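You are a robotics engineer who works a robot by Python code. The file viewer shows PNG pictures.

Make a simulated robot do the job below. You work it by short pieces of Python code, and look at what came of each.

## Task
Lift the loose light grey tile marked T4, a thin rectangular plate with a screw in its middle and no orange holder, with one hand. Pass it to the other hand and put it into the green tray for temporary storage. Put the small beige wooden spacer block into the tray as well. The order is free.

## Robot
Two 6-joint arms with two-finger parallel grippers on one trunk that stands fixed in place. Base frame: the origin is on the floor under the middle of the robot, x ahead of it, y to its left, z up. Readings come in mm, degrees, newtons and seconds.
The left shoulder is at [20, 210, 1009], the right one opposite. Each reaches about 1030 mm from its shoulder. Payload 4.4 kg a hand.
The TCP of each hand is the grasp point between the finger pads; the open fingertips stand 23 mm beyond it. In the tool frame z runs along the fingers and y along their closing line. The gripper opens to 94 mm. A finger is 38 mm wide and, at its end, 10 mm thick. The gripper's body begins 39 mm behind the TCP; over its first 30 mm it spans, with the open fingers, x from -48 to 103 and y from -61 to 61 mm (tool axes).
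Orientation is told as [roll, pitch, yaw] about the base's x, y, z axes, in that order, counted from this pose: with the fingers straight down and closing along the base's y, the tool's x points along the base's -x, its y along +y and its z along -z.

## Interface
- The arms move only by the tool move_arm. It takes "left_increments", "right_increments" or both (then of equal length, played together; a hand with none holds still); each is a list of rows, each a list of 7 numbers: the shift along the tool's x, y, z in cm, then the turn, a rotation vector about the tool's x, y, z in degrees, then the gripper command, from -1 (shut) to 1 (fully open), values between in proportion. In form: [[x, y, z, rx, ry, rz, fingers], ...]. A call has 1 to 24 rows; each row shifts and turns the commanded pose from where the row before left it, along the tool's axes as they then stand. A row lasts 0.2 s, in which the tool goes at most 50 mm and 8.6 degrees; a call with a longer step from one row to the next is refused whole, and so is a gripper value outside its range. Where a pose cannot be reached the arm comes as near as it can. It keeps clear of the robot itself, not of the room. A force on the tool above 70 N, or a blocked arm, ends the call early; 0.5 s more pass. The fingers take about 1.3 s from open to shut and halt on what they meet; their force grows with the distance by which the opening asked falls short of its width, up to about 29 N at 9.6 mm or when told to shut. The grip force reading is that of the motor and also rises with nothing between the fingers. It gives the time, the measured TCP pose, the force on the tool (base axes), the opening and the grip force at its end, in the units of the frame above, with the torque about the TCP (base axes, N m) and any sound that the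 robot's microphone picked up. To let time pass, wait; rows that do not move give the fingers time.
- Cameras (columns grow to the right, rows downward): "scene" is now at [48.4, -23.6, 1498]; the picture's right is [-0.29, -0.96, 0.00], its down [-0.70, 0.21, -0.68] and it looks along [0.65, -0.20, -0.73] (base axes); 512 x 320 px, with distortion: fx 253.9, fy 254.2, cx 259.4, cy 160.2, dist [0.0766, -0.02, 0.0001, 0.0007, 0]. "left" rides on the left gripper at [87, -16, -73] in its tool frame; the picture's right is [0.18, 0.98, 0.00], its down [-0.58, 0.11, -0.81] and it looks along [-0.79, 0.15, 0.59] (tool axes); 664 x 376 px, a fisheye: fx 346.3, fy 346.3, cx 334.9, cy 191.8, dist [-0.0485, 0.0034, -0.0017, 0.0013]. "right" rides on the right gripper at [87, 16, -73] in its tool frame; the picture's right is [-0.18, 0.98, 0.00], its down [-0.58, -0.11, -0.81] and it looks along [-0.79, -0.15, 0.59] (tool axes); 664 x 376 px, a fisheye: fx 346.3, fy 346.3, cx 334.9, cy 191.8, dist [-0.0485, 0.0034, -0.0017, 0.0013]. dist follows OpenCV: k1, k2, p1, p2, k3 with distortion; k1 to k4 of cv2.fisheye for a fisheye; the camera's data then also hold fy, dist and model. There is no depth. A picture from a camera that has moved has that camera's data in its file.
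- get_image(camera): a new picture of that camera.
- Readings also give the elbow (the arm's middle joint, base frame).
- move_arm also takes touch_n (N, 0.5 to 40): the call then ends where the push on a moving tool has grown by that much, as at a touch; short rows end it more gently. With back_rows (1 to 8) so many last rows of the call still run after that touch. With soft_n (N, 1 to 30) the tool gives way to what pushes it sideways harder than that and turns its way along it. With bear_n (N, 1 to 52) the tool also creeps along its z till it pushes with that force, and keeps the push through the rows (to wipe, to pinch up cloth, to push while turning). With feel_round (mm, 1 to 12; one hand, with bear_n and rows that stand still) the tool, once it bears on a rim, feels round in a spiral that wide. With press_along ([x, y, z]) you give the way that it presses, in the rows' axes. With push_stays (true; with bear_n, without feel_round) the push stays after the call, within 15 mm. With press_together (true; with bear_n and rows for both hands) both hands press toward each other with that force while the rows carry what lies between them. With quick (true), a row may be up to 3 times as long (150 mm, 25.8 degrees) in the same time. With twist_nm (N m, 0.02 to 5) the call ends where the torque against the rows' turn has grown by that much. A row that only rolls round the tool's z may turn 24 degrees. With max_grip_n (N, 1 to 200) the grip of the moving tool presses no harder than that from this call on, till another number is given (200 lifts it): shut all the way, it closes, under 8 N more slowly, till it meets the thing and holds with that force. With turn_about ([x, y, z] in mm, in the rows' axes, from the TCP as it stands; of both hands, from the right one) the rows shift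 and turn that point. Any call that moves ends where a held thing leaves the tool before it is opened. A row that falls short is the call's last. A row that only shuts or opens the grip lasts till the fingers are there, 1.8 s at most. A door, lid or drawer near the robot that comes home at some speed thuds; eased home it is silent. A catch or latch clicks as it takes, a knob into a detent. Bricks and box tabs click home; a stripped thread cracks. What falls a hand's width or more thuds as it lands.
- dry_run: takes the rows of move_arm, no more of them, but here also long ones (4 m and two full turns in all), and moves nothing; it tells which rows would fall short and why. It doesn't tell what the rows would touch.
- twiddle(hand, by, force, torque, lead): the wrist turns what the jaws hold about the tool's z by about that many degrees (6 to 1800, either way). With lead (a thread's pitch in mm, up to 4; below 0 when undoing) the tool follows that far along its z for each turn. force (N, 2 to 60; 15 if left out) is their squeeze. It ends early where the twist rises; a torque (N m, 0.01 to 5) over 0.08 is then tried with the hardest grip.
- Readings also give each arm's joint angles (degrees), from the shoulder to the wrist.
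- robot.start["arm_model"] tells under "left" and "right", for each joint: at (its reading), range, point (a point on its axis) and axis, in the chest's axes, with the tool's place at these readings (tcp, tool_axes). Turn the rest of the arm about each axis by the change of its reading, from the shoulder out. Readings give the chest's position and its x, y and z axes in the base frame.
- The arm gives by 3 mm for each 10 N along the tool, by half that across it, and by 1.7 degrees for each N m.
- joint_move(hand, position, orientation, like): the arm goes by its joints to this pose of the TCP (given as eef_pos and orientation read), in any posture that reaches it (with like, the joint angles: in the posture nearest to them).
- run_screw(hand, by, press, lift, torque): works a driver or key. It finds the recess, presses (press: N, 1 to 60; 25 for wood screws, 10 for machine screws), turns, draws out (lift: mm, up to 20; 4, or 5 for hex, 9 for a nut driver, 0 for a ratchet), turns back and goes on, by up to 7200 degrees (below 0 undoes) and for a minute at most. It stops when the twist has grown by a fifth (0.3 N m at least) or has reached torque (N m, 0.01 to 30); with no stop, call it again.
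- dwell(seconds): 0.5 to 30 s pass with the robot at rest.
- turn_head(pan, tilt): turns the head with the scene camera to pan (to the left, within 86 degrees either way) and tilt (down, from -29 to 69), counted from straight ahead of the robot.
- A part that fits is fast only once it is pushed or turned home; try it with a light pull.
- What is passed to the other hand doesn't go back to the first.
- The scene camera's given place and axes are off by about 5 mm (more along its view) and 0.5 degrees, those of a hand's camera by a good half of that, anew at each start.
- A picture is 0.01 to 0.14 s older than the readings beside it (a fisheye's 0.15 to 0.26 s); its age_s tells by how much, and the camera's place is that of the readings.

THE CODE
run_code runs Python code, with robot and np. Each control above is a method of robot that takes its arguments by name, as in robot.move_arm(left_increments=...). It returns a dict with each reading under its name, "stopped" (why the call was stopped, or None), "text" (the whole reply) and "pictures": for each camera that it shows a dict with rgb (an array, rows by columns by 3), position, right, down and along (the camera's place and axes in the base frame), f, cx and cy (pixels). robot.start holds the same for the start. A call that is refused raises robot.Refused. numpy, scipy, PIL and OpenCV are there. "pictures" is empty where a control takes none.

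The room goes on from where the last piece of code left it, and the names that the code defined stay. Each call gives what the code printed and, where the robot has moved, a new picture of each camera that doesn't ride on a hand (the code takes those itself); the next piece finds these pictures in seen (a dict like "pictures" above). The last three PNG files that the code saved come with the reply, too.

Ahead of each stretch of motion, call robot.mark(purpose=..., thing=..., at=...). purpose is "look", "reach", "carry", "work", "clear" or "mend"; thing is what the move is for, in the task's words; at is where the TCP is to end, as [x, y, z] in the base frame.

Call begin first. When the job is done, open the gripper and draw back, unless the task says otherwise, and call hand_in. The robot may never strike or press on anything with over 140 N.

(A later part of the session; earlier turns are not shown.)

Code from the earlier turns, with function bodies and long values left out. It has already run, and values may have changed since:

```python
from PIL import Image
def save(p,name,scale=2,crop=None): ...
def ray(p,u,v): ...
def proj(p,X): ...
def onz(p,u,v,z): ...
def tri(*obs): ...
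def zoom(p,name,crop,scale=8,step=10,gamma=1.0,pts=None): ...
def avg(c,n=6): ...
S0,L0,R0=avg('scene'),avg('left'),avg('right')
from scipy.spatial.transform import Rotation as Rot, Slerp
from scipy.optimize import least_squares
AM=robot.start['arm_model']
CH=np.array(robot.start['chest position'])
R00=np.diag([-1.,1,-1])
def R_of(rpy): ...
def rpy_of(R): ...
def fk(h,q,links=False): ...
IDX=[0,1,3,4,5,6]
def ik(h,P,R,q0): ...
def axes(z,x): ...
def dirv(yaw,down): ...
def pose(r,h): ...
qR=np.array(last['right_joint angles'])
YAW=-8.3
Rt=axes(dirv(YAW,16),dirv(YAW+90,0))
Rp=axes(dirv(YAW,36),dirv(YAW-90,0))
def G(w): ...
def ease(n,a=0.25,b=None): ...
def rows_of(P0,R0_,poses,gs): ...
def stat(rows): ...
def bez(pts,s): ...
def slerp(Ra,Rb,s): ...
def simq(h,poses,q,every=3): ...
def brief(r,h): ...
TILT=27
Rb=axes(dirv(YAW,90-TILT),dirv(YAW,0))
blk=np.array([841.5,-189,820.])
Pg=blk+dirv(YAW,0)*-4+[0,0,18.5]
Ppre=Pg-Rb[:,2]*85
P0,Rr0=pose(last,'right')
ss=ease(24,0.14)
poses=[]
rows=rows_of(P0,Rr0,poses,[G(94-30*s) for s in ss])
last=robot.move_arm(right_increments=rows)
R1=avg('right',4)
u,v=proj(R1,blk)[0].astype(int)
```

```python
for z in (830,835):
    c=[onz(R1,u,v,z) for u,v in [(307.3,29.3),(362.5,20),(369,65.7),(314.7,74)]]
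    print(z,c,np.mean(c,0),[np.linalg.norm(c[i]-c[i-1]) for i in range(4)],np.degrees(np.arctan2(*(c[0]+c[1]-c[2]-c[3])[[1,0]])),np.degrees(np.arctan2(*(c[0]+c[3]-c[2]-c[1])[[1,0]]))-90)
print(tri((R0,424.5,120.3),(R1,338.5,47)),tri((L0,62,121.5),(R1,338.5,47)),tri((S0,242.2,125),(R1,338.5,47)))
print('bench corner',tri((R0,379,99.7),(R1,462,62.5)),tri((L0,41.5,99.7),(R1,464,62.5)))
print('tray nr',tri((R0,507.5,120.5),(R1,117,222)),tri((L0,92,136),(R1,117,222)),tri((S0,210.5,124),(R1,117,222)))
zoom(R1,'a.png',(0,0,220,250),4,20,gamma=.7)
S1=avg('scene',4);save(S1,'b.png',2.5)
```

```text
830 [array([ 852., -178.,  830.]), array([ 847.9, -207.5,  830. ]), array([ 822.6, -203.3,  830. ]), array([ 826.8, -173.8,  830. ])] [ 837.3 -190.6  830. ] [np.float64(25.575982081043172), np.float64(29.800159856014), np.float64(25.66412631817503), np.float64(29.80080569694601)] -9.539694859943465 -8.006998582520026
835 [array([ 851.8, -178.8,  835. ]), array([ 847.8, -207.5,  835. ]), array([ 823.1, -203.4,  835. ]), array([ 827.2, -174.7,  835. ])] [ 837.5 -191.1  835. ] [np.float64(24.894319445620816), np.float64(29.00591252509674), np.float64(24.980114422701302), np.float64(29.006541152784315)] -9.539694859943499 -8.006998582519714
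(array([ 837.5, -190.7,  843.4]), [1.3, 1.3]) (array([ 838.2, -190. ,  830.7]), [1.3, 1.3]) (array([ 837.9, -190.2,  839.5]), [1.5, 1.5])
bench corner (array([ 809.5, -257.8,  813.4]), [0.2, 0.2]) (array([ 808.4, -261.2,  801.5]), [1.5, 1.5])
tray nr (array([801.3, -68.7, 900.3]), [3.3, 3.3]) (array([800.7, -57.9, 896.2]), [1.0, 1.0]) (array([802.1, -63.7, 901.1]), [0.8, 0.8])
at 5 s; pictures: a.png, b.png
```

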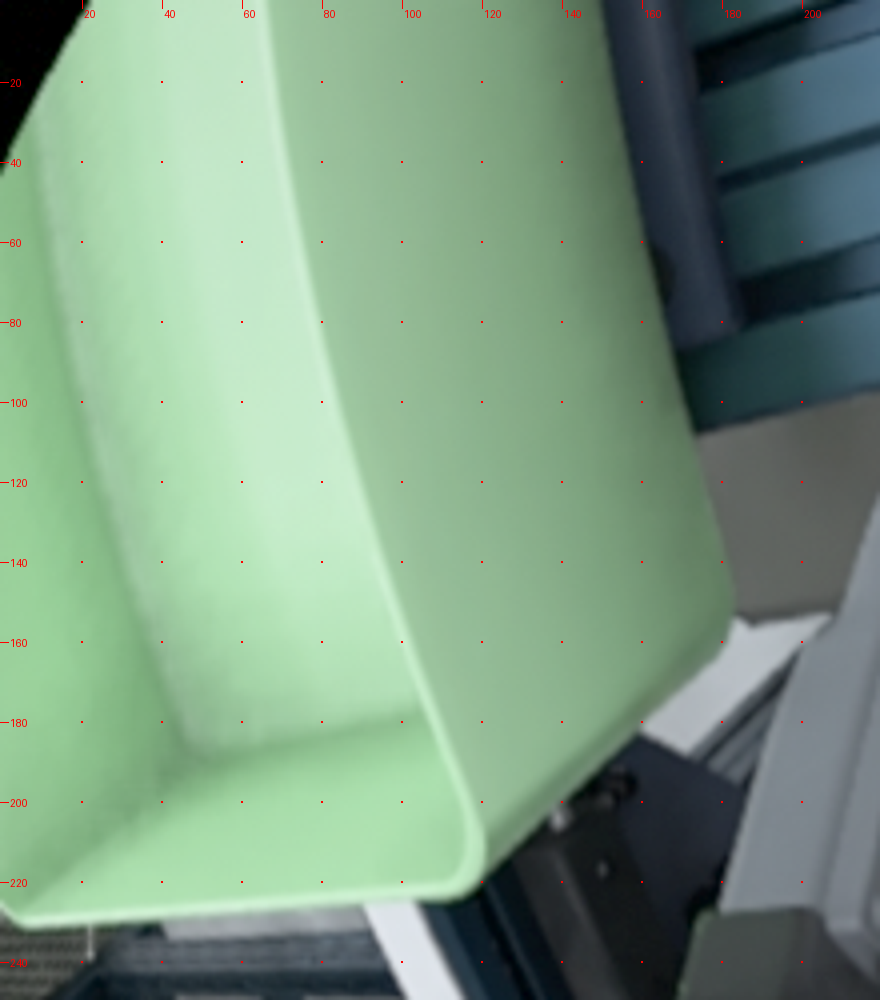

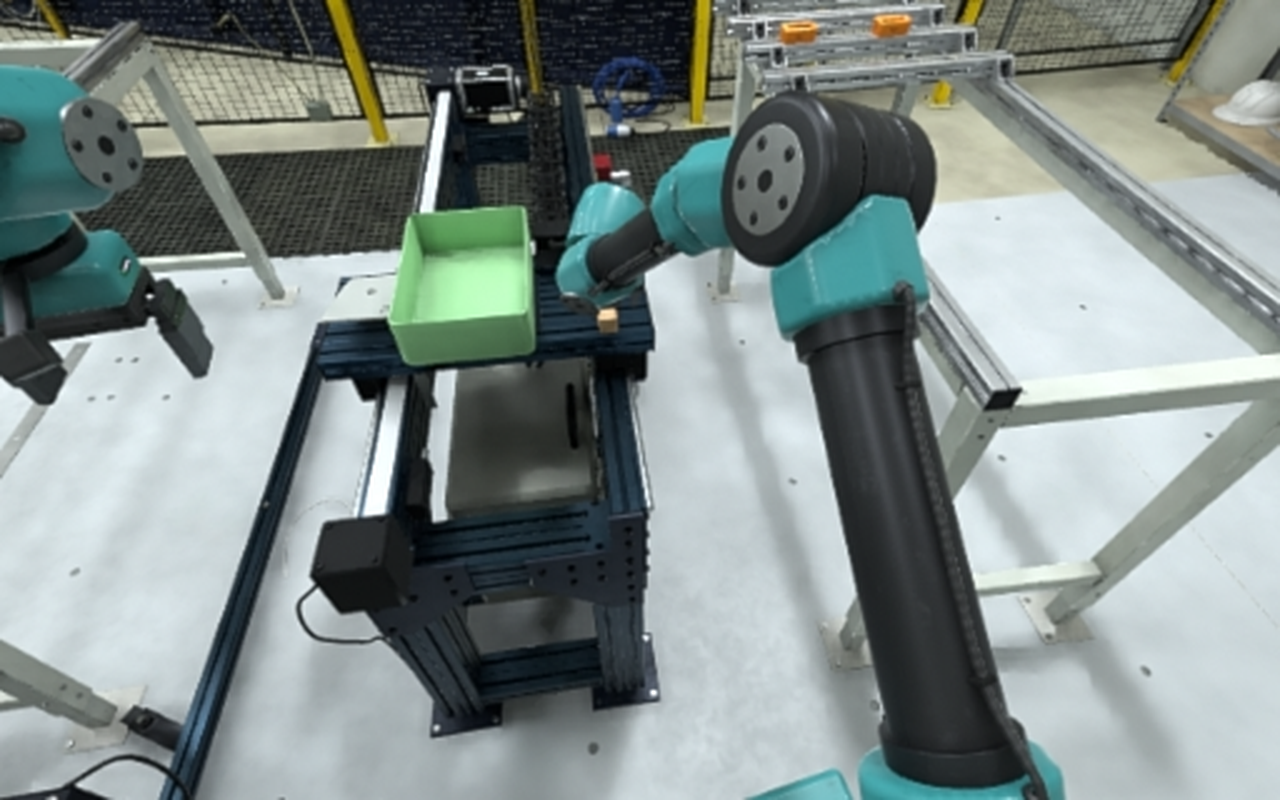

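```python
def cen(p,u,v,r=4):
    g=p['rgb'].astype(float).mean(2)
    for it in range(3):
        U,V=int(round(u)),int(round(v));w=g[V-r:V+r+1,U-r:U+r+1];w=np.median(w)-w;w=np.clip(w-0.3*w.max(),0,None)
        yy,xx=np.mgrid[-r:r+1,-r:r+1];u=U+(w*xx).sum()/w.sum();v=V+(w*yy).sum()/w.sum()
    return u,v
for nm,p,sc,l in [('S',S1,2.5,[(742,342),(792,481),(1001,458),(1082,307),(997,218),(166,397),(110,398),(92,399),(118,360),(135,360),(74,572),(593,748),(874,706),(1208,435),(1144,670),(225,282)]),
   ('R0',R0,2,[(537,258),(491,45),(243,94),(174,290),(89,147),(1077,67),(656,379),(1251,115),(1212,279),(1254,283),(1208,383),(73,305)]),
   ('L0',L0,2,[(639,296),(584,418),(847,348),(728,105),(870,382),(858,394),(870,400),(969,197),(48,186),(1247,132)]),
   ('R1',R1,2,[(1055,295),(1234,517),(1167,675)])]:
    for u,v in l:
        c=cen(p,(u+.5)/sc-.5,(v+.5)/sc-.5,3);print(nm,(u,v),np.array(c),onz(p,*c,0))
```

```text
S (742, 342) [295.8 137. ] [1549.7 -809.     0. ]
S (792, 481) [316.6 192.1] [ 960.5 -726.4    0. ]
S (1001, 458) [400.1 182.7] [  867.9 -1340.4     0. ]
S (1082, 307) [432.7 122.3] [ 1372.4 -2049.6     0. ]
S (997, 218) [398.6  87. ] [ 1963.6 -2139.3     0. ]
S (166, 397) [ 66.1 158.4] [1831.4 1019.5    0. ]
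S (110, 398) [ 43.8 158.4] [1878.7 1176.4    0. ]
S (92, 399) [ 36.  159.1] [1886.8 1229.1    0. ]
S (118, 360) [ 47.2 143.6] [2057.9 1192.1    0. ]
S (135, 360) [ 53.7 143.5] [2044.3 1144.     0. ]
S (74, 572) [ 29.7 228.3] [1237.9 1108.3    0. ]
S (593, 748) [236.9 298.8] [458.8 -22.8   0. ]
S (874, 706) [355.1 278.5] [ 372.4 -673.1    0. ]
S (1208, 435) [486.  177.3] [  742.1 -1948.      0. ]
S (1144, 670) [458. 268.] [  271.9 -1249.3     0. ]
S (225, 282) [ 89.3 112.3] [2425.8  931.6    0. ]
R0 (537, 258) [268.1 128.6] [1546.2 -805.1    0. ]
R0 (491, 45) [245.2  22.6] [ 957.8 -715.7    0. ]
R0 (243, 94) [120.7  47.3] [  862.9 -1326.1     0. ]
R0 (174, 290) [ 86.9 145. ] [ 1354.4 -2014.5     0. ]
R0 (89, 147) [44.1 73. ] [  768.7 -1924.7     0. ]
R0 (1077, 67) [538.3  33.2] [1147.6  509.5    0. ]
R0 (656, 379) [327.8 189. ] [2095.7 -612.7    0. ]
R0 (1251, 115) [625.4  56.9] [1243.7 1129.3    0. ]
R0 (1212, 279) [600.6 138.8] [1884.4 1190.8    0. ]
R0 (1254, 283) [625.6 143.8] [1953.5 1487.2    0. ]
R0 (1208, 383) [604.  191.7] [2535.  1565.2    0. ]
R0 (73, 305) [ 36.3 152.4] [ 1256.8 -2612.1     0. ]
L0 (639, 296) [318.9 147.8] [1721.9  413.     0. ]
L0 (584, 418) [291.6 208.7] [2311.5  323.8    0. ]
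L0 (847, 348) [423.3 173.6] [1815.1 1024.6    0. ]
L0 (728, 105) [363.6  52.8] [1131.7  502.6    0. ]
L0 (870, 382) [432.5 186.4] [1918.  1128.5    0. ]
L0 (858, 394) [429.1 196.6] [2021.2 1150.     0. ]
L0 (870, 400) [434.4 199.2] [2041.  1196.2    0. ]
L0 (969, 197) [484.2  98.5] [1221.9 1114.9    0. ]
L0 (48, 186) [23.4 92.5] [ 1448.4 -1414.8     0. ]
L0 (1247, 132) [623.1  65.4] [ 719.7 1820.7    0. ]
R1 (1055, 295) [526.9 147.3] [ 357.7 -636.6    0. ]
R1 (1234, 517) [616.8 258.1] [ -332.7 -1162.9     0. ]
R1 (1167, 675) [582.9 337.3] [ -924.6 -1069.2     0. ]
at 5 s; pictures: none, as the robot has not moved
```

```python
def C(p,u,v,sc): return (p,)+cen(p,(u+.5)/sc-.5,(v+.5)/sc-.5,3)
for p,n in ((S0,0),(S1,0),(L0,1),(R0,2),(R1,2)): p['cam']=n
floor=[[C(S1,742,342,2.5),C(R0,537,258,2)],[C(S1,792,481,2.5),C(R0,491,45,2)],[C(S1,1001,458,2.5),C(R0,243,94,2)],[C(S1,1082,307,2.5),C(R0,174,290,2)],
 [C(S1,166,397,2.5),C(L0,847,348,2)],[C(S1,74,572,2.5),C(R0,1251,115,2),C(L0,969,197,2)],[C(R0,1077,67,2),C(L0,728,105,2)],[C(S1,118,360,2.5),C(L0,870,400,2)],[C(S1,135,360,2.5),C(L0,858,394,2)],[C(S0,874,706,2.5),C(R1,1055,295,2)]]
free=[[(S0,242.2,125),(L0,62,121.5),(R0,424.5,120.3),(R1,338.5,47)],
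 [(S0,261.3,133),(L0,41.5,99.7),(R0,378,99.7),(R1,464,62.5)],
 [(S0,126.3,145),(L0,293.8,146),(R0,615,118)],[(S0,129,152),(L0,295.5,130.5),(R0,606.5,105.5)],
 [(S0,128,128.3),(L0,274.8,179.5),(R0,615,145)],[(S0,135.5,110.6),(L0,270.5,212)],[(L0,64.5,167),(R0,373,181.8)],[(S0,249.5,90),(R0,352.3,211.3)],
 [(S0,239.3,132.7),(L0,72.5,107),(R0,431,103.7)],[(S0,148,116.2),(L0,239,194.5)],[(S0,140,110.8),(L0,261.5,210)]]
def fix(p,x=None):
    x=CAL if x is None else x
    e=x[p['cam']*6:p['cam']*6+6];q=dict(p)
    M=np.stack([p['right'],p['down'],p['along']],1);M2=M@Rot.from_rotvec(e[:3],degrees=True).as_matrix()
    q['position']=p['position']+M@e[3:];q['right'],q['down'],q['along']=M2.T
    return q
def res(x,show=False):
    out=list(x/np.array([.4,.4,.4,4,4,7]+[.25,.25,.25,2.5,2.5,3]*2))
    for k,obs in enumerate(floor+free):
        ob=[(fix(p,x),u,v) for p,u,v in obs]
        if k<len(floor):
            X=np.mean([onz(*o,0) for o in ob],0);sg=.35
        else:
            A=np.zeros((3,3));b=np.zeros(3);X=tri(*ob)[0];sg=.6
            for o in ob:
                c,d=ray(*o);M=(np.eye(3)-np.outer(d,d))*(o[0]['f']/np.linalg.norm(X-c))**2;A+=M;b+=M@c
            X=np.linalg.solve(A,b)
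        r=np.concatenate([proj(p,X)[0]-[u,v] for p,u,v in ob]);out+=list(r/sg)
        if show: print(k,X,r)
    return np.array(out)
sol=least_squares(res,np.zeros(18),loss='soft_l1');CAL=sol.x
with np.printoptions(precision=2): print(CAL.reshape(3,6))
res(CAL,True);
```

```text
[[-0.11 -0.09 -0.04  1.98 -0.88 -2.94]
 [-0.2  -0.13 -0.06 -1.42  1.79  1.36]
 [-0.14 -0.08 -0.39 -1.16 -3.15 -2.46]]
0 [1547.2 -809.     0. ] [ 0.3 -0.2  0.5 -0.3]
1 [ 957.5 -724.3    0. ] [-0.1  0.  -0.1  0. ]
2 [  865.5 -1338.8     0. ] [ 0. -0.  0. -0.]
3 [ 1367.4 -2040.7     0. ] [-0.2  0.2 -0.2  0.3]
4 [1827.6 1023.4    0. ] [ 0.1 -0.1  0.1 -0. ]
5 [1232.1 1112.5    0. ] [-0.1  0.2 -0.   0.1 -0.1  0.1]
6 [1140.2  499.5    0. ] [ 0.   0.1  0.  -0. ]
7 [2054.6 1196.1    0. ] [ 0.1 -0.1  0.2 -0.1]
8 [2037.9 1148.8    0. ] [-0.1  0.1 -0.2  0.2]
9 [ 363.8 -634.2    0. ] [-0.  -0.1 -0.   0.1]
10 [ 841.2 -190.4  834.5] [ 0.3  0.3 -0.1 -0.1 -0.2  0.1 -0.1  0. ]
11 [ 812.  -261.2  804.2] [-0.2 -0.8  0.1 -0.1  0.1 -0.3  0.1 -0. ]
12 [891.9 265.2 801.2] [-0.4 -0.  -0.1  0.4 -0.1 -0.5]
13 [892.5 265.5 761.1] [ 0.8  0.1  0.1  0.3  0.1 -0.2]
14 [917.1 239.5 858.5] [-0.4  0.1 -0.1 -0.2  0.   0.4]
15 [1103.5  232.5  808.1] [-0. -0.  0.  0.]
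16 [1023.4 -291.3  808.3] [ 0.   0.1 -0.  -0. ]
17 [1546.8 -402.6  535.8] [0.  0.2 0.  0.1]
18 [ 830.  -173.7  806.9] [ 0.2  0.2  0.   0.2  0.1 -0.1]
19 [999.4 171.2 841.7] [-0.  -0.1  0.  -0. ]
20 [1091.7  212.7  812.7] [-0.1 -0.3  0.  -0.1]
at 5 s; pictures: none, as the robot has not moved
```

```python
Sf,Lf,Rf,R1f=fix(S0),fix(L0),fix(R0),fix(R1)
def linedist(p,u,v,A,d):
    o,r=ray(p,u,v);n=np.cross(A-o,d);n/=np.linalg.norm(n);return (n@r)*p['f']
rim={'near':[(Sf,162,128.8),(Sf,205,125),(Lf,96,135.3),(Lf,127,141.2),(Rf,520,123.3),(Rf,595,130.2),(R1f,10,231.3),(R1f,60,227.5),(R1f,108,224.8)],
'right':[(Sf,210,88),(Sf,211.3,118),(Lf,92,143),(Lf,104,182),(R1f,67.5,10),(R1f,79.5,80),(R1f,102,160),(Rf,461.5,208),(Rf,464.7,222)],
'left':[(Sf,155.7,124),(Sf,161.8,90),(Rf,598,140.5),(Rf,558,197.5)],
'far':[(Sf,167,85),(Sf,205,81.8),(Rf,470,227.5)]}
bot={'near':[(Sf,166,145.6),(Sf,208,141.5),(Lf,118,100.7),(Lf,147,105.5),(Rf,505,91),(Rf,575,99.3)],
'right':[(R1f,150,10),(R1f,161,60),(R1f,176,120),(R1f,182,145),(Sf,213.5,135)]}
def tr(x,show=False):
    yaw,s0,s1,t0,t1,zr,zb,tap=x;es,et=dirv(yaw,0),dirv(yaw+90,0);out=[]
    for D,z,k in ((rim,zr,0),(bot,zb,tap)):
        for side,obs in D.items():
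            A,d={'near':(es*(s0+k),et),'far':(es*(s1-k),et),'right':(et*(t0+k),es),'left':(et*(t1-k),es)}[side]
            r=[linedist(*o,A+[0,0,z],d) for o in obs];out+=r
            if show: print(side,np.array(r))
    return out
so=least_squares(tr,[-8.3,800,1090,50,250,897,815,2]);print(so.x);tr(so.x,True)
TR=so.x;es,et=dirv(TR[0],0),dirv(TR[0]+90,0)
def st(X): X=np.array(X);return np.array([X@es,X@et,X[2]])
def xyz(s,t,z): return es*s+et*t+np.array([0,0,z])
print('bench',st([812,-261.2,804]),st([891.9,265.2,801]),st([1023.4,-291.3,808]),'tile',st([917,239.5,858.5]),'block',st([841.2,-190.4,834]))
print('plate corner',st(onz(R1f,178,85,815)),st(onz(R1f,185,81,805)))
print('floor far',[st(onz(Sf,u,v,819)) for u,v in [(169,101),(208,98)]], 'floor near-left',st(onz(R1f,47,192,819)),st(onz(R1f,100,178,819)),st(onz(R1f,15,80,819)))
```

```text
[  -9.3  800.  1102.5   64.8  268.2  897.   811.9    4.6]
near [ 0.1  0.6  0.9  0.4  0.  -0.8 -1.2  0.3  0.6]
right [-0.9  0.1 -0.3 -0.8 -1.  -0.4 -0.2  8.8 -0.8]
left [ 0.5 -0.6 -0.4  0.4]
far [-0.6  0.3  0.1]
near [-0.3  0.3  0.1 -0.3  0.1 -1.2]
right [-1.9  0.1  1.   0.1  0.4]
bench [ 843.5 -127.1  804. ] [837.6 405.3 801. ] [1056.9 -122.7  808. ] tile [866.5 384.  858.5] block [860.9 -52.5 834. ]
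plate corner [857.1  57.9 815. ] [857.9  57.6 805. ]
floor far [array([1093.3,  265.6,  819. ]), array([1097.2,   89.7,  819. ])] floor near-left [799.1 261.3 819. ] [802.4 161.6 819. ] [922.8 259.5 819. ]
at 5 s; pictures: none, as the robot has not moved
```

```python
def go(h,pts,R,n,g,a=.3,b=None,extra=None,dry=False,**kw):
    global last
    P0,Ra=pose(last,h);ss=ease(n,a,b)
    poses=[(bez([P0]+list(pts),s),slerp(Ra,R,s)) for s in ss]
    gs=[g[0]+(g[1]-g[0])*s for s in ss] if isinstance(g,tuple) else g
    rows=rows_of(P0,Ra,poses,gs)+(extra or []);stat(rows)
    if dry:
        simq(h,poses,last[h+'_joint angles']);print(robot.dry_run(**{h+'_increments':rows})['text']);return
    last=robot.move_arm(**{h+'_increments':rows},**kw);brief(last,h)
YAW=-8.7
Rb=axes(dirv(YAW,90-TILT),dirv(YAW,0))
Pg=np.array([840.7,-190.4,838.5])-4*es
go('right',[Pg],Rb,7,(G(64),G(54)),extra=[[0,0,0,0,0,0,-1]])
R2=avg('right',3);R2['cam']=2;save(R2,'a.png',2)
```

```text
8 rows max mm 17.075666987477614 max deg 0.06453608717169675
t 7.7 stopped None right [838.9, -189.7, 840.6] [0.0, 26.9, 171.1] F [-0.7, -0.5, -0.6] M [-0.05, 0.02, -0.01] w 29.3 gf 28.7 q [-4.4, 59.7, 0.0, 81.3, -65.2, 26.5, -114.7]
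   right joints allow a turn about the tool's z of: [280.0, -60.0]
at 8 s; pictures: scene, a.png
```

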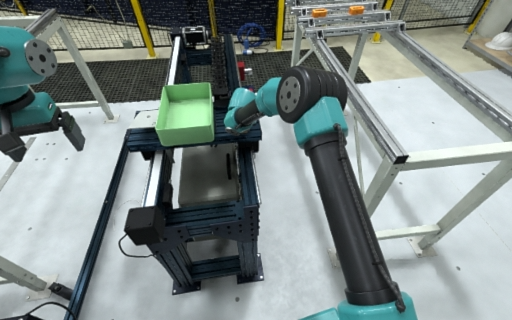

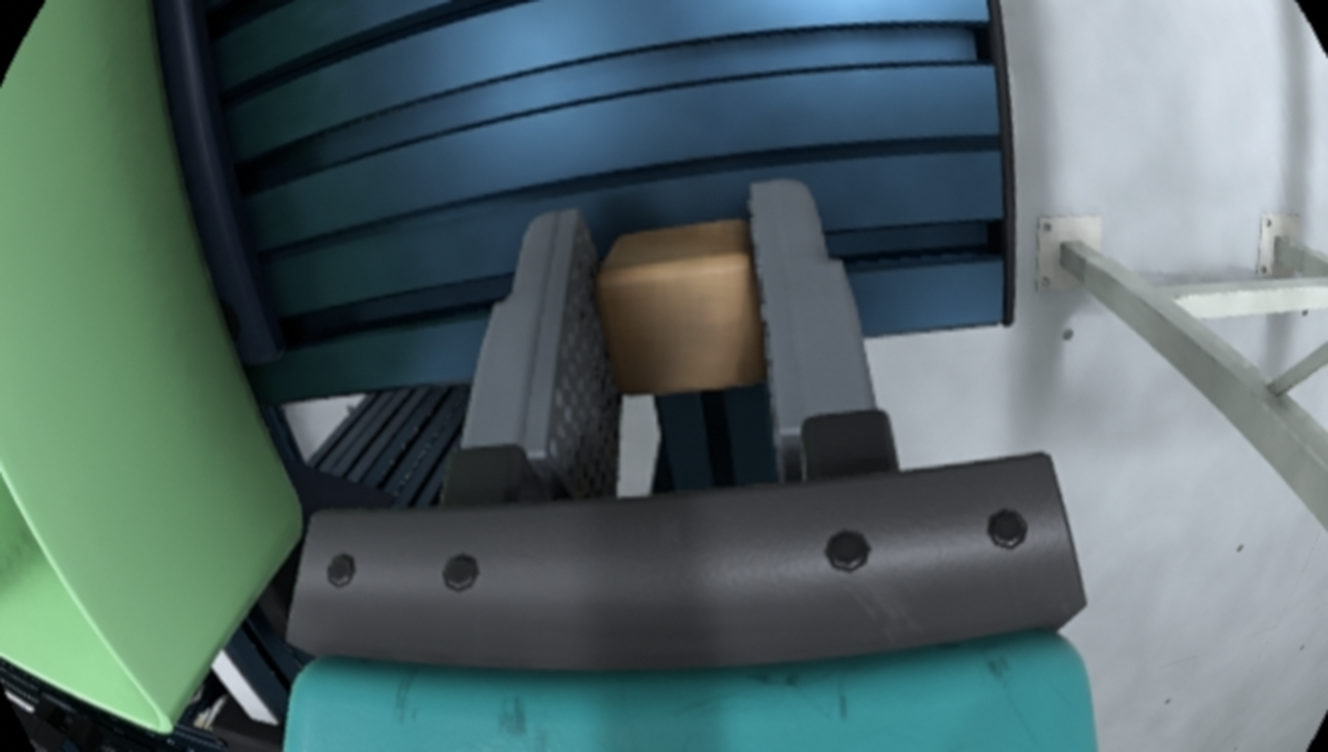

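```python
def box(x0,x1,y0,y1,z0,z1,d=6):
    g=np.stack(np.meshgrid(*[np.linspace(a,b,max(2,int(abs(b-a)/d)+1)) for a,b in((x0,x1),(y0,y1),(z0,z1))],indexing='ij'),-1)
    m=np.zeros(g.shape[:3],bool);m[[0,-1]]=1;m[:,[0,-1]]=1;m[:,:,[0,-1]]=1
    return g[m]
def hand(w,h):
    cy=16 if h=='right' else -16
    return {'f1':np.r_[box(-19,19,w/2,w/2+10,0,23,4),box(-19,19,w/2,w/2+14,-39,0,4)],'f2':np.r_[box(-19,19,-w/2-10,-w/2,0,23,4),box(-19,19,-w/2-14,-w/2,-39,0,4)],
      'body':box(-48,48,-61,61,-110,-39),'cam':box(48,120,cy-25,cy+25,-110,-55),'wrist':box(-55,55,-60,60,-230,-110,10)}
def tray_d(X):
    s,t,z=X@es,X@et,X[:,2];ds=[]
    for a,b,c,d,e,f in ((800,804,65,268,812,897),(1098,1102,65,268,812,897),(800,1102,65,69,812,897),(800,1102,264,268,812,897),(800,1102,65,268,812,819)):
        ds.append(np.sqrt(np.maximum(0,np.maximum(a-s,s-b))**2+np.maximum(0,np.maximum(c-t,t-d))**2+np.maximum(0,np.maximum(e-z,z-f))**2).min())
    return np.array(ds)
P0,Ra=pose(last,'right')
Pe=xyz(893,143,872)
cp=[P0+[0,0,110],P0+[0,0,170]+et*20,Pe+[0,0,140]-et*20,Pe+[0,0,85],Pe+[0,0,40],Pe]
H=np.concatenate(list(hand(30,'right').values())+[box(-25,20,-15,15,0,38)])
for s in ease(16,.25):
    p=bez([P0]+cp,s);print(st(p),tray_d(H@Rb.T+p))
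go('right',cp,Rb,16,-1,a=.25,dry=True)
```

```text
[858.5 -52.1 847.4] [ 56.7 198.2  56.  255.   70.3]
[858.5 -51.5 866.9] [ 56.  204.   55.8 254.7  82.8]
[859.  -48.  895.9] [ 54.  214.1  54.  251.9 100.2]
[860.7 -37.  929.3] [ 61.4 220.3  61.4 244.8 108.7]
[864.4 -15.7 957. ] [ 75.8 212.1  63.8 231.1 113.7]
[869.5  12.5 974. ] [ 77.9 203.9  49.2 211.2 116. ]
[875.4  43.9 980.9] [ 77.  196.8  39.2 186.7 116.8]
[881.2  74.5 978.8] [ 80.7 190.4  36.6 160.1 114.6]
[886.  100.8 969.2] [ 80.7 183.   31.7 133.5 104.9]
[889.6 120.8 953.8] [ 74.  176.2  38.5 108.3  89.6]
[891.7 133.7 934.7] [ 57.3 171.6  40.6  86.3  70.5]
[892.7 140.4 913.7] [ 40.6 170.1  31.3  69.8  49.5]
[893.  142.6 895.1] [ 30.  159.3  16.3  62.   30.9]
[893.  143.  882.1] [ 24.  151.3  12.4  60.6  17.9]
[893.  143.  874.5] [ 20.6 147.   12.4  60.4  10.3]
[893. 143. 872.] [ 19.6 145.6  12.3  60.4   7.8]
16 rows max mm 35.195259502784126 max deg 0.018633848279857767
2 [ 840.  -185.7  895.9] [  -6.8   56.3    0.    79.4  -56.2   30.5 -122.9] 0.0
5 [ 860.2 -127.6  974. ] [ -13.4   57.     0.    67.7  -44.7   41.4 -131.8] 0.0
8 [890.7 -43.2 969.2] [ -18.5   67.4    0.    49.6  -40.2   49.9 -134.6] 0.0
11 [903.7  -5.1 913.7] [ -19.3   76.     0.    40.5  -40.    50.8 -134.3] 0.0
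14 [904.4  -2.6 874.5] [ -18.5   78.3    0.    41.5  -41.7   47.8 -132.3] 0.0
15 [904.4  -2.6 872. ] [ -18.4   78.4    0.    41.6  -41.8   47.6 -132.2] 0.0
every row is in reach
at 8 s; pictures: scene
```

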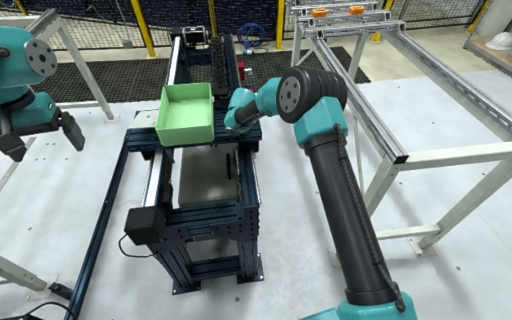

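```python
robot.mark(purpose="carry",thing="beige wooden spacer block",at=[float(x) for x in xyz(893,143,855)])
go('right',cp,Rb,16,-1,a=.25)
if last['stopped'] is None and last['right_width']>25 and np.linalg.norm(last['right_contact_force'])<3:
    go('right',[xyz(893,143,846)],Rb,9,-1,a=.01,touch_n=2.0)
R3=avg('right',3);R3['cam']=2;save(R3,'a.png',2)
```

```text
16 rows max mm 35.195259502784126 max deg 0.018633848279857767
t 11.3 stopped None right [903.4, -1.9, 869.7] [-0.1, 26.9, 171.6] F [-0.6, 0.1, -0.3] M [-0.03, -0.02, 0.03] w 29.2 gf 29.2 q [-18.4, 78.1, 0.0, 42.7, -42.2, 47.0, -131.8]
   right joints allow a turn about the tool's z of: [300.0, -40.0]
9 rows max mm 2.6634485910358023 max deg 0.04157066617327616
t 13.7 stopped stopped in row 9 (right hand): the force on the tool changed by as much as was asked; the commanded pose now lies on the row's line, as far along as the tool got right [904.3, -4.1, 852.4] [0.1, 27.0, 171.1] F [0.0, 0.4, -0.3] M [0.03, 0.01, -0.02] w 29.2 gf 29.2 q [-18.0, 79.4, 0.0, 42.3, -42.9, 46.3, -130.7]
   right joints allow a turn about the tool's z of: [300.0, -40.0]
   stopped in row 9 (right hand): the force on the tool changed by as much as was asked; the commanded pose now lies on the row's line, as far along as the tool got
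at 14 s; pictures: scene, a.png
```

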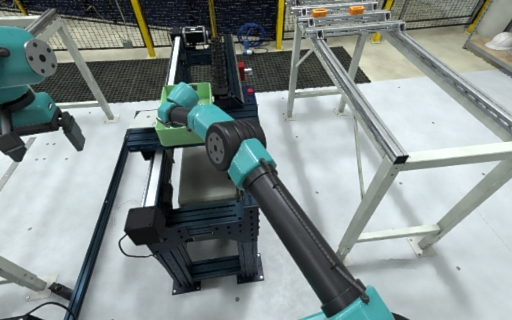

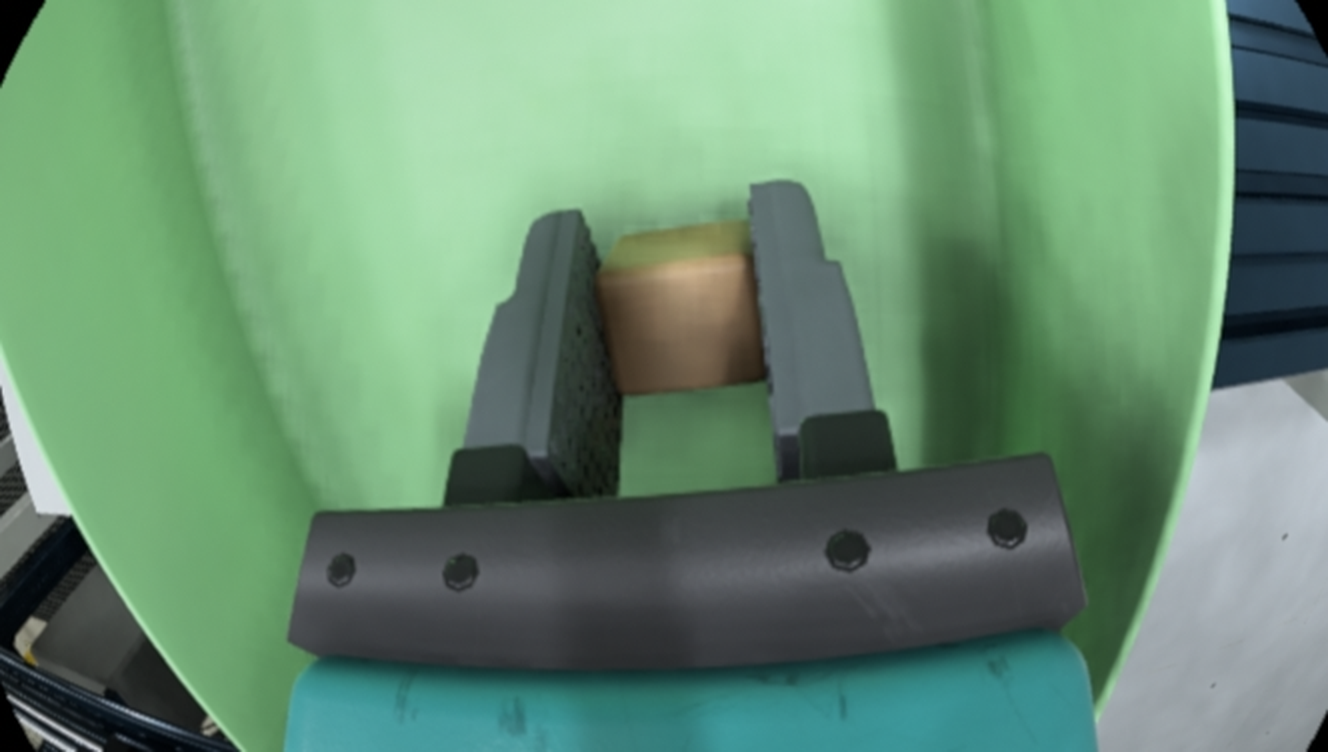

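```python
Pw=xyz(815,125,985)
robot.mark(purpose="clear",thing="beige wooden spacer block",at=[float(x) for x in Pw])
P0,Ra=pose(last,'right');ss=ease(8,.35)
poses=[(bez([P0,P0+[0,0,85]-es*25,Pw],s),Rb) for s in ss]
H=np.concatenate(list(hand(54,'right').values()))
print(np.min([tray_d(H@r.T+p) for p,r in poses],0))
rows=[[0,0,0,0,0,0,G(52)]]+rows_of(P0,Ra,poses,G(52));stat(rows)
last=robot.move_arm(right_increments=rows);brief(last,'right')
R4=avg('right',3);R4['cam']=2;save(R4,'a.png',2)
def jsim(h,P,R,like,w=50,n=10):
    q0=np.array(last[h+'_joint angles']);q1,e=ik(h,P,R,like);print(q1,e)
    H=np.concatenate(list(hand(w,h).values()))
    for s in np.linspace(0,1,n+1):
        p,r=fk(h,q0+(q1-q0)*s);print(p,'z',r[:,2],'y',r[:,1],tray_d(H@r.T+p).min().round())
    return q1
RhR=axes([0,1,0],[1,0,0]);RhL=axes([0,-1,0],[1,0,0])
PhR=np.array([660,-170,1030.])
qh=jsim('right',PhR,RhR,[5,42,0,106,-105,-75,-58])
```

```text
[ 12.  140.1  10.6  61.6  10.1]
9 rows max mm 30.411316748137484 max deg 0.261073958732898
t 16.2 stopped None right [823.5, -7.4, 985.8] [0.0, 27.1, 171.5] F [0.1, 0.1, -0.2] M [0.05, -0.06, 0.03] w 52.2 gf 0.0 q [-22.3, 57.9, 0.0, 71.1, -48.2, 43.3, -120.2]
   right joints allow a turn about the tool's z of: [290.0, -50.0]
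[  13.2   43.6    0.   101.5 -112.1  -80.9  -55.6] 5.762896446656079e-13
[824.8  -7.2 985.6] z [ 0.5 -0.1 -0.9] y [-0.1 -1.  -0. ] 60.0
[850.9 -29.9 987.5] z [ 0.6  0.  -0.8] y [-0.1 -1.  -0.1] 57.0
[867.7 -48.9 990.8] z [ 0.7  0.2 -0.7] y [-0.1 -1.  -0.3] 56.0
[874.3 -64.3 994.7] z [ 0.7  0.3 -0.7] y [-0.  -0.9 -0.4] 57.0
[870.5 -77.  998.4] z [ 0.7  0.4 -0.6] y [ 0.1 -0.8 -0.5] 59.0
[ 856.2  -88.2 1001.9] z [ 0.7  0.6 -0.5] y [ 0.1 -0.7 -0.7] 63.0
[ 831.9  -99.3 1005.2] z [ 0.6  0.7 -0.4] y [ 0.2 -0.6 -0.8] 68.0
[ 798.5 -111.8 1008.9] z [ 0.5  0.8 -0.3] y [ 0.2 -0.5 -0.9] 77.0
[ 757.5 -127.  1013.8] z [ 0.3  0.9 -0.2] y [ 0.2 -0.3 -0.9] 98.0
[ 710.6 -146.1 1020.7] z [ 0.2  1.  -0.1] y [ 0.1 -0.1 -1. ] 128.0
[ 660. -170. 1030.] z [-0.  1.  0.] y [ 0.  0. -1.] 176.0
at 16 s; pictures: scene, a.png
```

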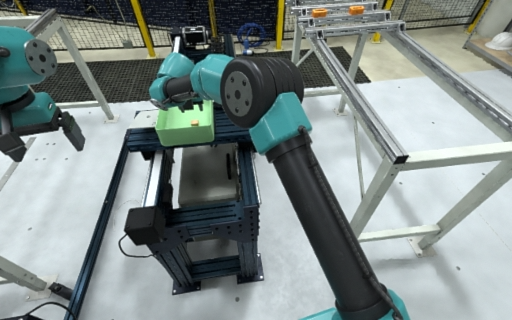

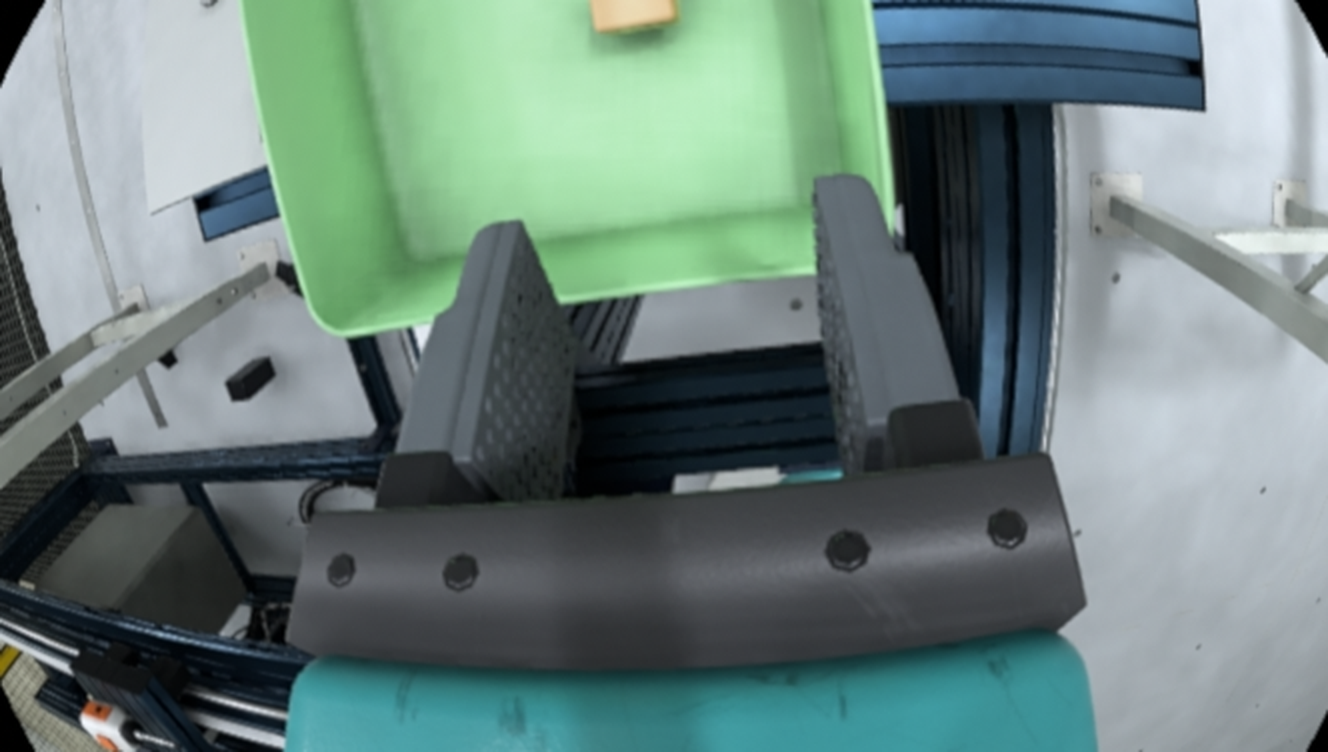

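```python
zoom(R4,'a.png',(50,0,180,130),7,10,gamma=1.5)
zoom(L0,'b.png',(200,155,290,220),12,5,gamma=1.5)
im=Image.fromarray(L0['rgb']).crop((208,162,236,186)).resize((840,720),Image.BICUBIC).rotate(180);im.save('c.png')
R4f=fix(R4)
X,e=tri((Sf,128,128.3),(Lf,274.8,179.5),(Rf,615,145),(R4f,74,106.5));print(X,st(X),e)
X,e=tri((Sf,148,116.2),(Lf,239,194.5),(R4f,104,0));print(X,st(X),e)
X,e=tri((Sf,126.3,145),(Lf,293.8,146),(Rf,615,118),(R4f,101.5,120.5));print(X,st(X),e)
print([st(onz(R4f,u/2,v/2,897)) for u,v in [(243,0),(280,215),(335,335),(600,302),(800,273),(873,0),(890,200)]])
```

```text
[915.9 238.6 859. ] [865.5 383.  859. ] [0.8, 1.4, 0.4, 0.9]
[994.1 170.7 844.1] [953.7 328.6 844.1] [0.7, 1.6, 1.6]
[891.3 264.7 801.9] [837.  404.7 801.9] [1.1, 0.9, 1.1, 0.3]
[array([926.4, 263.5, 897. ]), array([846.4, 265.4, 897. ]), array([799.5, 256.3, 897. ]), array([798.2, 158.1, 897. ]), array([800.7,  97.5, 897. ]), array([879.5,  68.4, 897. ]), array([820.7,  69.2, 897. ])]
at 16 s; pictures: a.png, b.png, c.png
```

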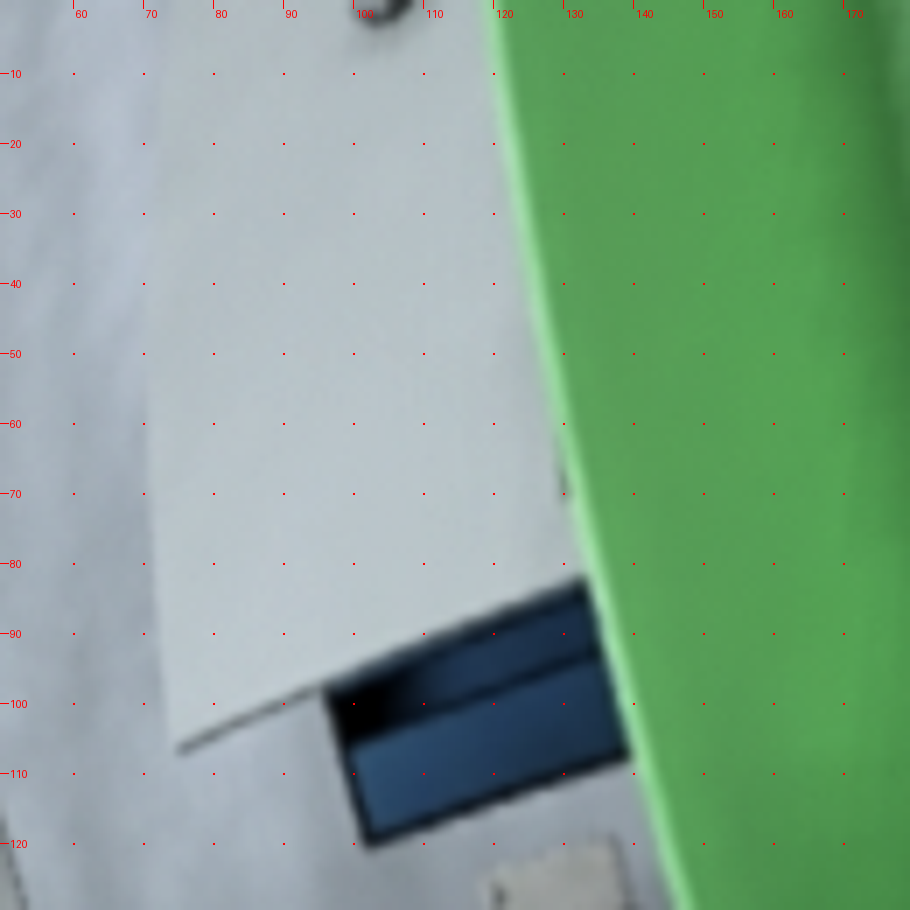

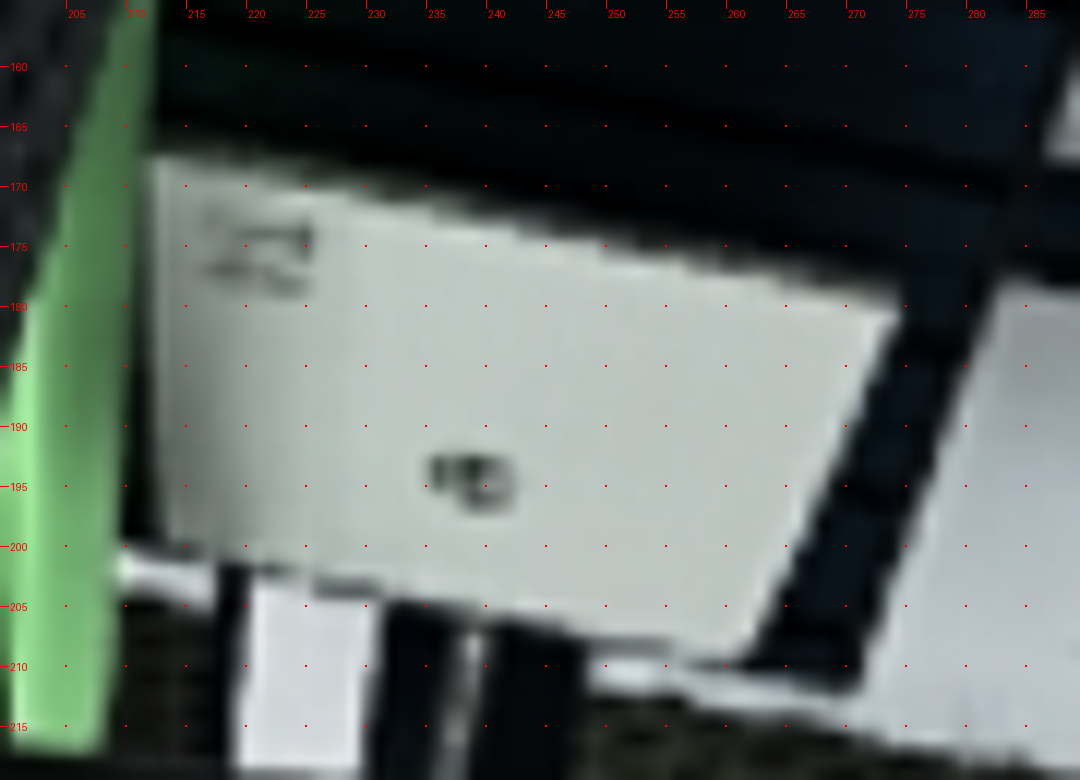

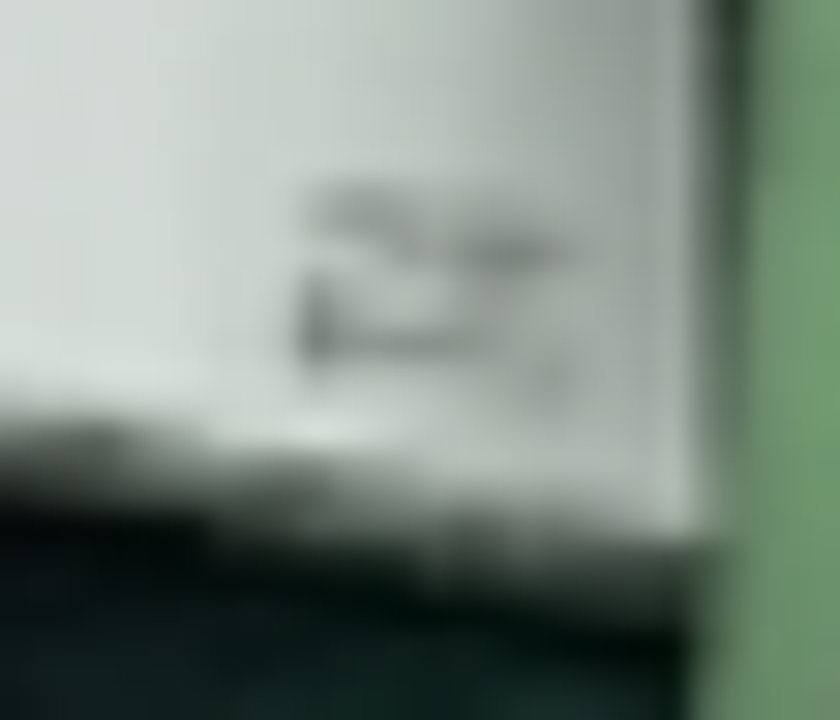

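```python
def tile_fr(x):
    u=dirv(x[3],x[4]);v0=dirv(x[3]+90,0);v=Rot.from_rotvec(u*np.radians(x[5])).apply(v0);return np.array(x[:3]),u,v,x[6],x[7]
edges={'near':[(Lf,213,168),(Lf,244,174),(Lf,274,180.2),(R4f,75,105.8),(R4f,97,96.3),(R4f,132,81.7),(Sf,130,127.7),(Sf,153,126.3),(Rf,598,144.3),(Rf,613,145.6)],
'left':[(Lf,274.3,181),(Lf,268,195),(Lf,261.7,209),(R4f,73.5,103),(R4f,70.5,60),(R4f,71,25),(Sf,134,118.3),(Sf,139,112),(Rf,577,176)],
'right':[(Lf,212,170),(Lf,212.3,185),(Lf,213,198)],
'far':[(Lf,215,199.9),(Lf,235,204.8),(Lf,245,206.8),(Lf,260,209.6),(Sf,142,110.6),(Sf,156,109.5)]}
def tf(x,show=False):
    c,u,v,L,W=tile_fr(x);out=[]
    for k,obs in edges.items():
        A,d={'near':(c,v),'far':(c+u*L,v),'left':(c+v*W/2,u),'right':(c-v*W/2,u)}[k]
        r=[linedist(*o,A,d) for o in obs];out+=r
        if show: print(k,np.array(r))
    return out
so=least_squares(tf,[907,184,859,-8.5,15,0,185,110]);TL=so.x;print(TL);tf(TL,True)
c,u,v,L,W=tile_fr(TL);print([st(c+u*a+v*b) for a in (0,L) for b in(-W/2,W/2)])
```

```text
[907.4 184.9 861.2  -8.5  15.   -0.4 181.6 108.6]
near [ 0.5  0.4  0.6  0.2 -0.3 -0.2  0.2 -0.3  0.   0.2]
left [-0.8 -0.4  0.   1.6 -0.1 -0.7 -0.3  0.1  0.8]
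right [-0.1  0.1  0. ]
far [-0.8  0.2  0.3  0.3 -0.1 -0.1]
[array([866.6, 274.2, 861.6]), array([864.9, 382.8, 860.8]), array([1042. ,  276.7,  814.6]), array([1040.3,  385.3,  813.8])]
at 16 s; pictures: none, as the robot has not moved
```

```python
robot.mark(purpose="reach",thing="tile T4 (handover place, receiving hand)",at=[float(x) for x in PhR])
last=robot.joint_move(hand='right',position=[float(x) for x in PhR],orientation=[float(x) for x in rpy_of(RhR)],like=[float(x) for x in qh]);brief(last,'right')
print(pose(last,'right')[1])
for uv in [(130,209),(157,207),(125,231),(157,229)]:
    print([st(onz(Sf,*uv,z)) for z in (740,780,820)])
Rt=axes(dirv(-8.5,15.3),dirv(81.5,0))
Pedge=c+v*5-Rt[:,1]*2.5
Ppre=Pedge-Rt[:,2]*70
print(Ppre)
qg=jsim('left',Ppre,Rt,[-2.5,66,0,71,0,-30,-111],w=94)
```

```text
t 20.4 stopped None right [660.4, -169.7, 1029.1] [-89.9, -0.1, 179.9] F [0.4, -0.3, 0.6] M [-0.01, -0.02, 0.01] w 52.2 gf 0.0 q [13.1, 43.6, 0.0, 101.6, -112.1, -80.7, -55.6]
[[ 1. -0.  0.]
 [-0. -0.  1.]
 [-0. -1. -0.]]
[array([579.2, 359.4, 740. ]), array([551.4, 339.6, 780. ]), array([523.6, 319.8, 820. ])]
[array([574.5, 271.1, 740. ]), array([547., 256., 780.]), array([519.4, 240.8, 820. ])]
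[array([497.7, 357.1, 740. ]), array([474.2, 337.4, 780. ]), array([450.6, 317.7, 820. ])]
[array([490.2, 258.9, 740. ]), array([467. , 244.4, 780. ]), array([443.9, 229.9, 820. ])]
[840.7 199.9 877.2]
[  -2.5   57.6    0.    90.1   -0.2  -40.3 -110.7] 1.9792394512629786e-13
[ 534.6  276.4 1142.9] z [ 0. -0. -1.] y [ 0.  1. -0.] 367.0
[ 579.2  254.4 1112.9] z [ 0.1 -0.1 -1. ] y [ 0.2  1.  -0.1] 321.0
[ 622.   234.3 1084. ] z [ 0.2 -0.2 -1. ] y [ 0.4  0.9 -0.1] 271.0
[ 662.6  217.  1056.3] z [ 0.3 -0.2 -0.9] y [ 0.6  0.8 -0. ] 217.0
[ 700.5  202.9 1029.5] z [ 0.4 -0.3 -0.8] y [0.7 0.7 0.1] 172.0
[ 735.3  192.6 1003.6] z [ 0.6 -0.3 -0.8] y [0.7 0.6 0.3] 137.0
[766.3 186.3 978.1] z [ 0.7 -0.3 -0.7] y [0.7 0.5 0.5] 98.0
[793.  184.2 952.9] z [ 0.8 -0.3 -0.6] y [0.7 0.4 0.6] 57.0
[814.6 186.  927.8] z [ 0.8 -0.3 -0.5] y [0.5 0.3 0.8] 29.0
[830.7 191.4 902.6] z [ 0.9 -0.2 -0.4] y [0.4 0.1 0.9] 26.0
[840.7 199.9 877.2] z [ 1.  -0.1 -0.3] y [ 0.3 -0.   1. ] 39.0
at 20 s; pictures: scene
```

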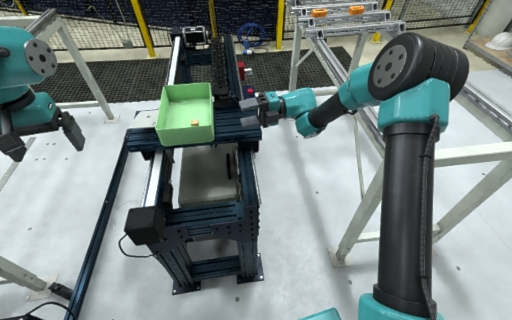

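```python
Ppre=Pedge-Rt[:,2]*85+v*6
qg=jsim('left',Ppre,Rt,[-2.5,66,0,71,0,-30,-111],w=94)
robot.mark(purpose="reach",thing="light grey tile T4",at=[float(x) for x in Pedge+Rt[:,2]*8])
last=robot.joint_move(hand='left',position=[float(x) for x in Ppre],orientation=[float(x) for x in rpy_of(Rt)],like=[float(x) for x in qg]);brief(last,'left')
L1=avg('left',4);L1['cam']=1;L1f=fix(L1);save(L1,'a.png',2)
cs=[c+u*a+v*b for a in (0,L) for b in(-W/2,W/2)]
print(proj(L1f,cs))
zoom(L1f,'b.png',(250,0,420,150),6,10,pts=cs)
```

```text
[  -2.    55.9    0.    93.1   -0.9  -41.8 -110.3] 3.0643816206697373e-13
[ 534.6  276.4 1142.9] z [ 0. -0. -1.] y [ 0.  1. -0.] 367.0
[ 577.7  255.1 1112.4] z [ 0.1 -0.1 -1. ] y [ 0.2  1.  -0.1] 321.0
[ 619.   235.8 1083.2] z [ 0.2 -0.2 -1. ] y [ 0.4  0.9 -0.1] 273.0
[ 658.1  219.2 1055.3] z [ 0.3 -0.2 -0.9] y [ 0.6  0.8 -0. ] 220.0
[ 694.5  206.  1028.7] z [ 0.4 -0.3 -0.8] y [0.7 0.7 0.1] 175.0
[ 727.8  196.5 1003. ] z [ 0.6 -0.3 -0.8] y [0.7 0.6 0.3] 141.0
[757.4 191.1 978.1] z [ 0.7 -0.3 -0.7] y [0.7 0.5 0.5] 106.0
[782.8 189.8 953.6] z [ 0.8 -0.3 -0.6] y [0.7 0.4 0.6] 68.0
[803.3 192.4 929.4] z [ 0.8 -0.3 -0.5] y [0.5 0.3 0.8] 43.0
[818.3 198.7 905.3] z [ 0.9 -0.2 -0.4] y [0.4 0.1 0.9] 37.0
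[827.2 208.  881.1] z [ 1.  -0.1 -0.3] y [ 0.3 -0.   1. ] 52.0
t 24.3 stopped None left [826.9, 209.0, 881.5] [74.6, -0.1, -98.5] F [-0.4, -0.2, -0.2] M [0.01, -0.01, -0.02] w 94.3 gf 0.0 q [-1.8, 55.8, 0.0, 93.3, -1.0, -41.8, -110.2]
[[322.4 129.8]
 [359.9 -33.5]
 [329.1  13.8]
 [349.3 -79.5]]
at 24 s; pictures: scene, a.png, b.png
```

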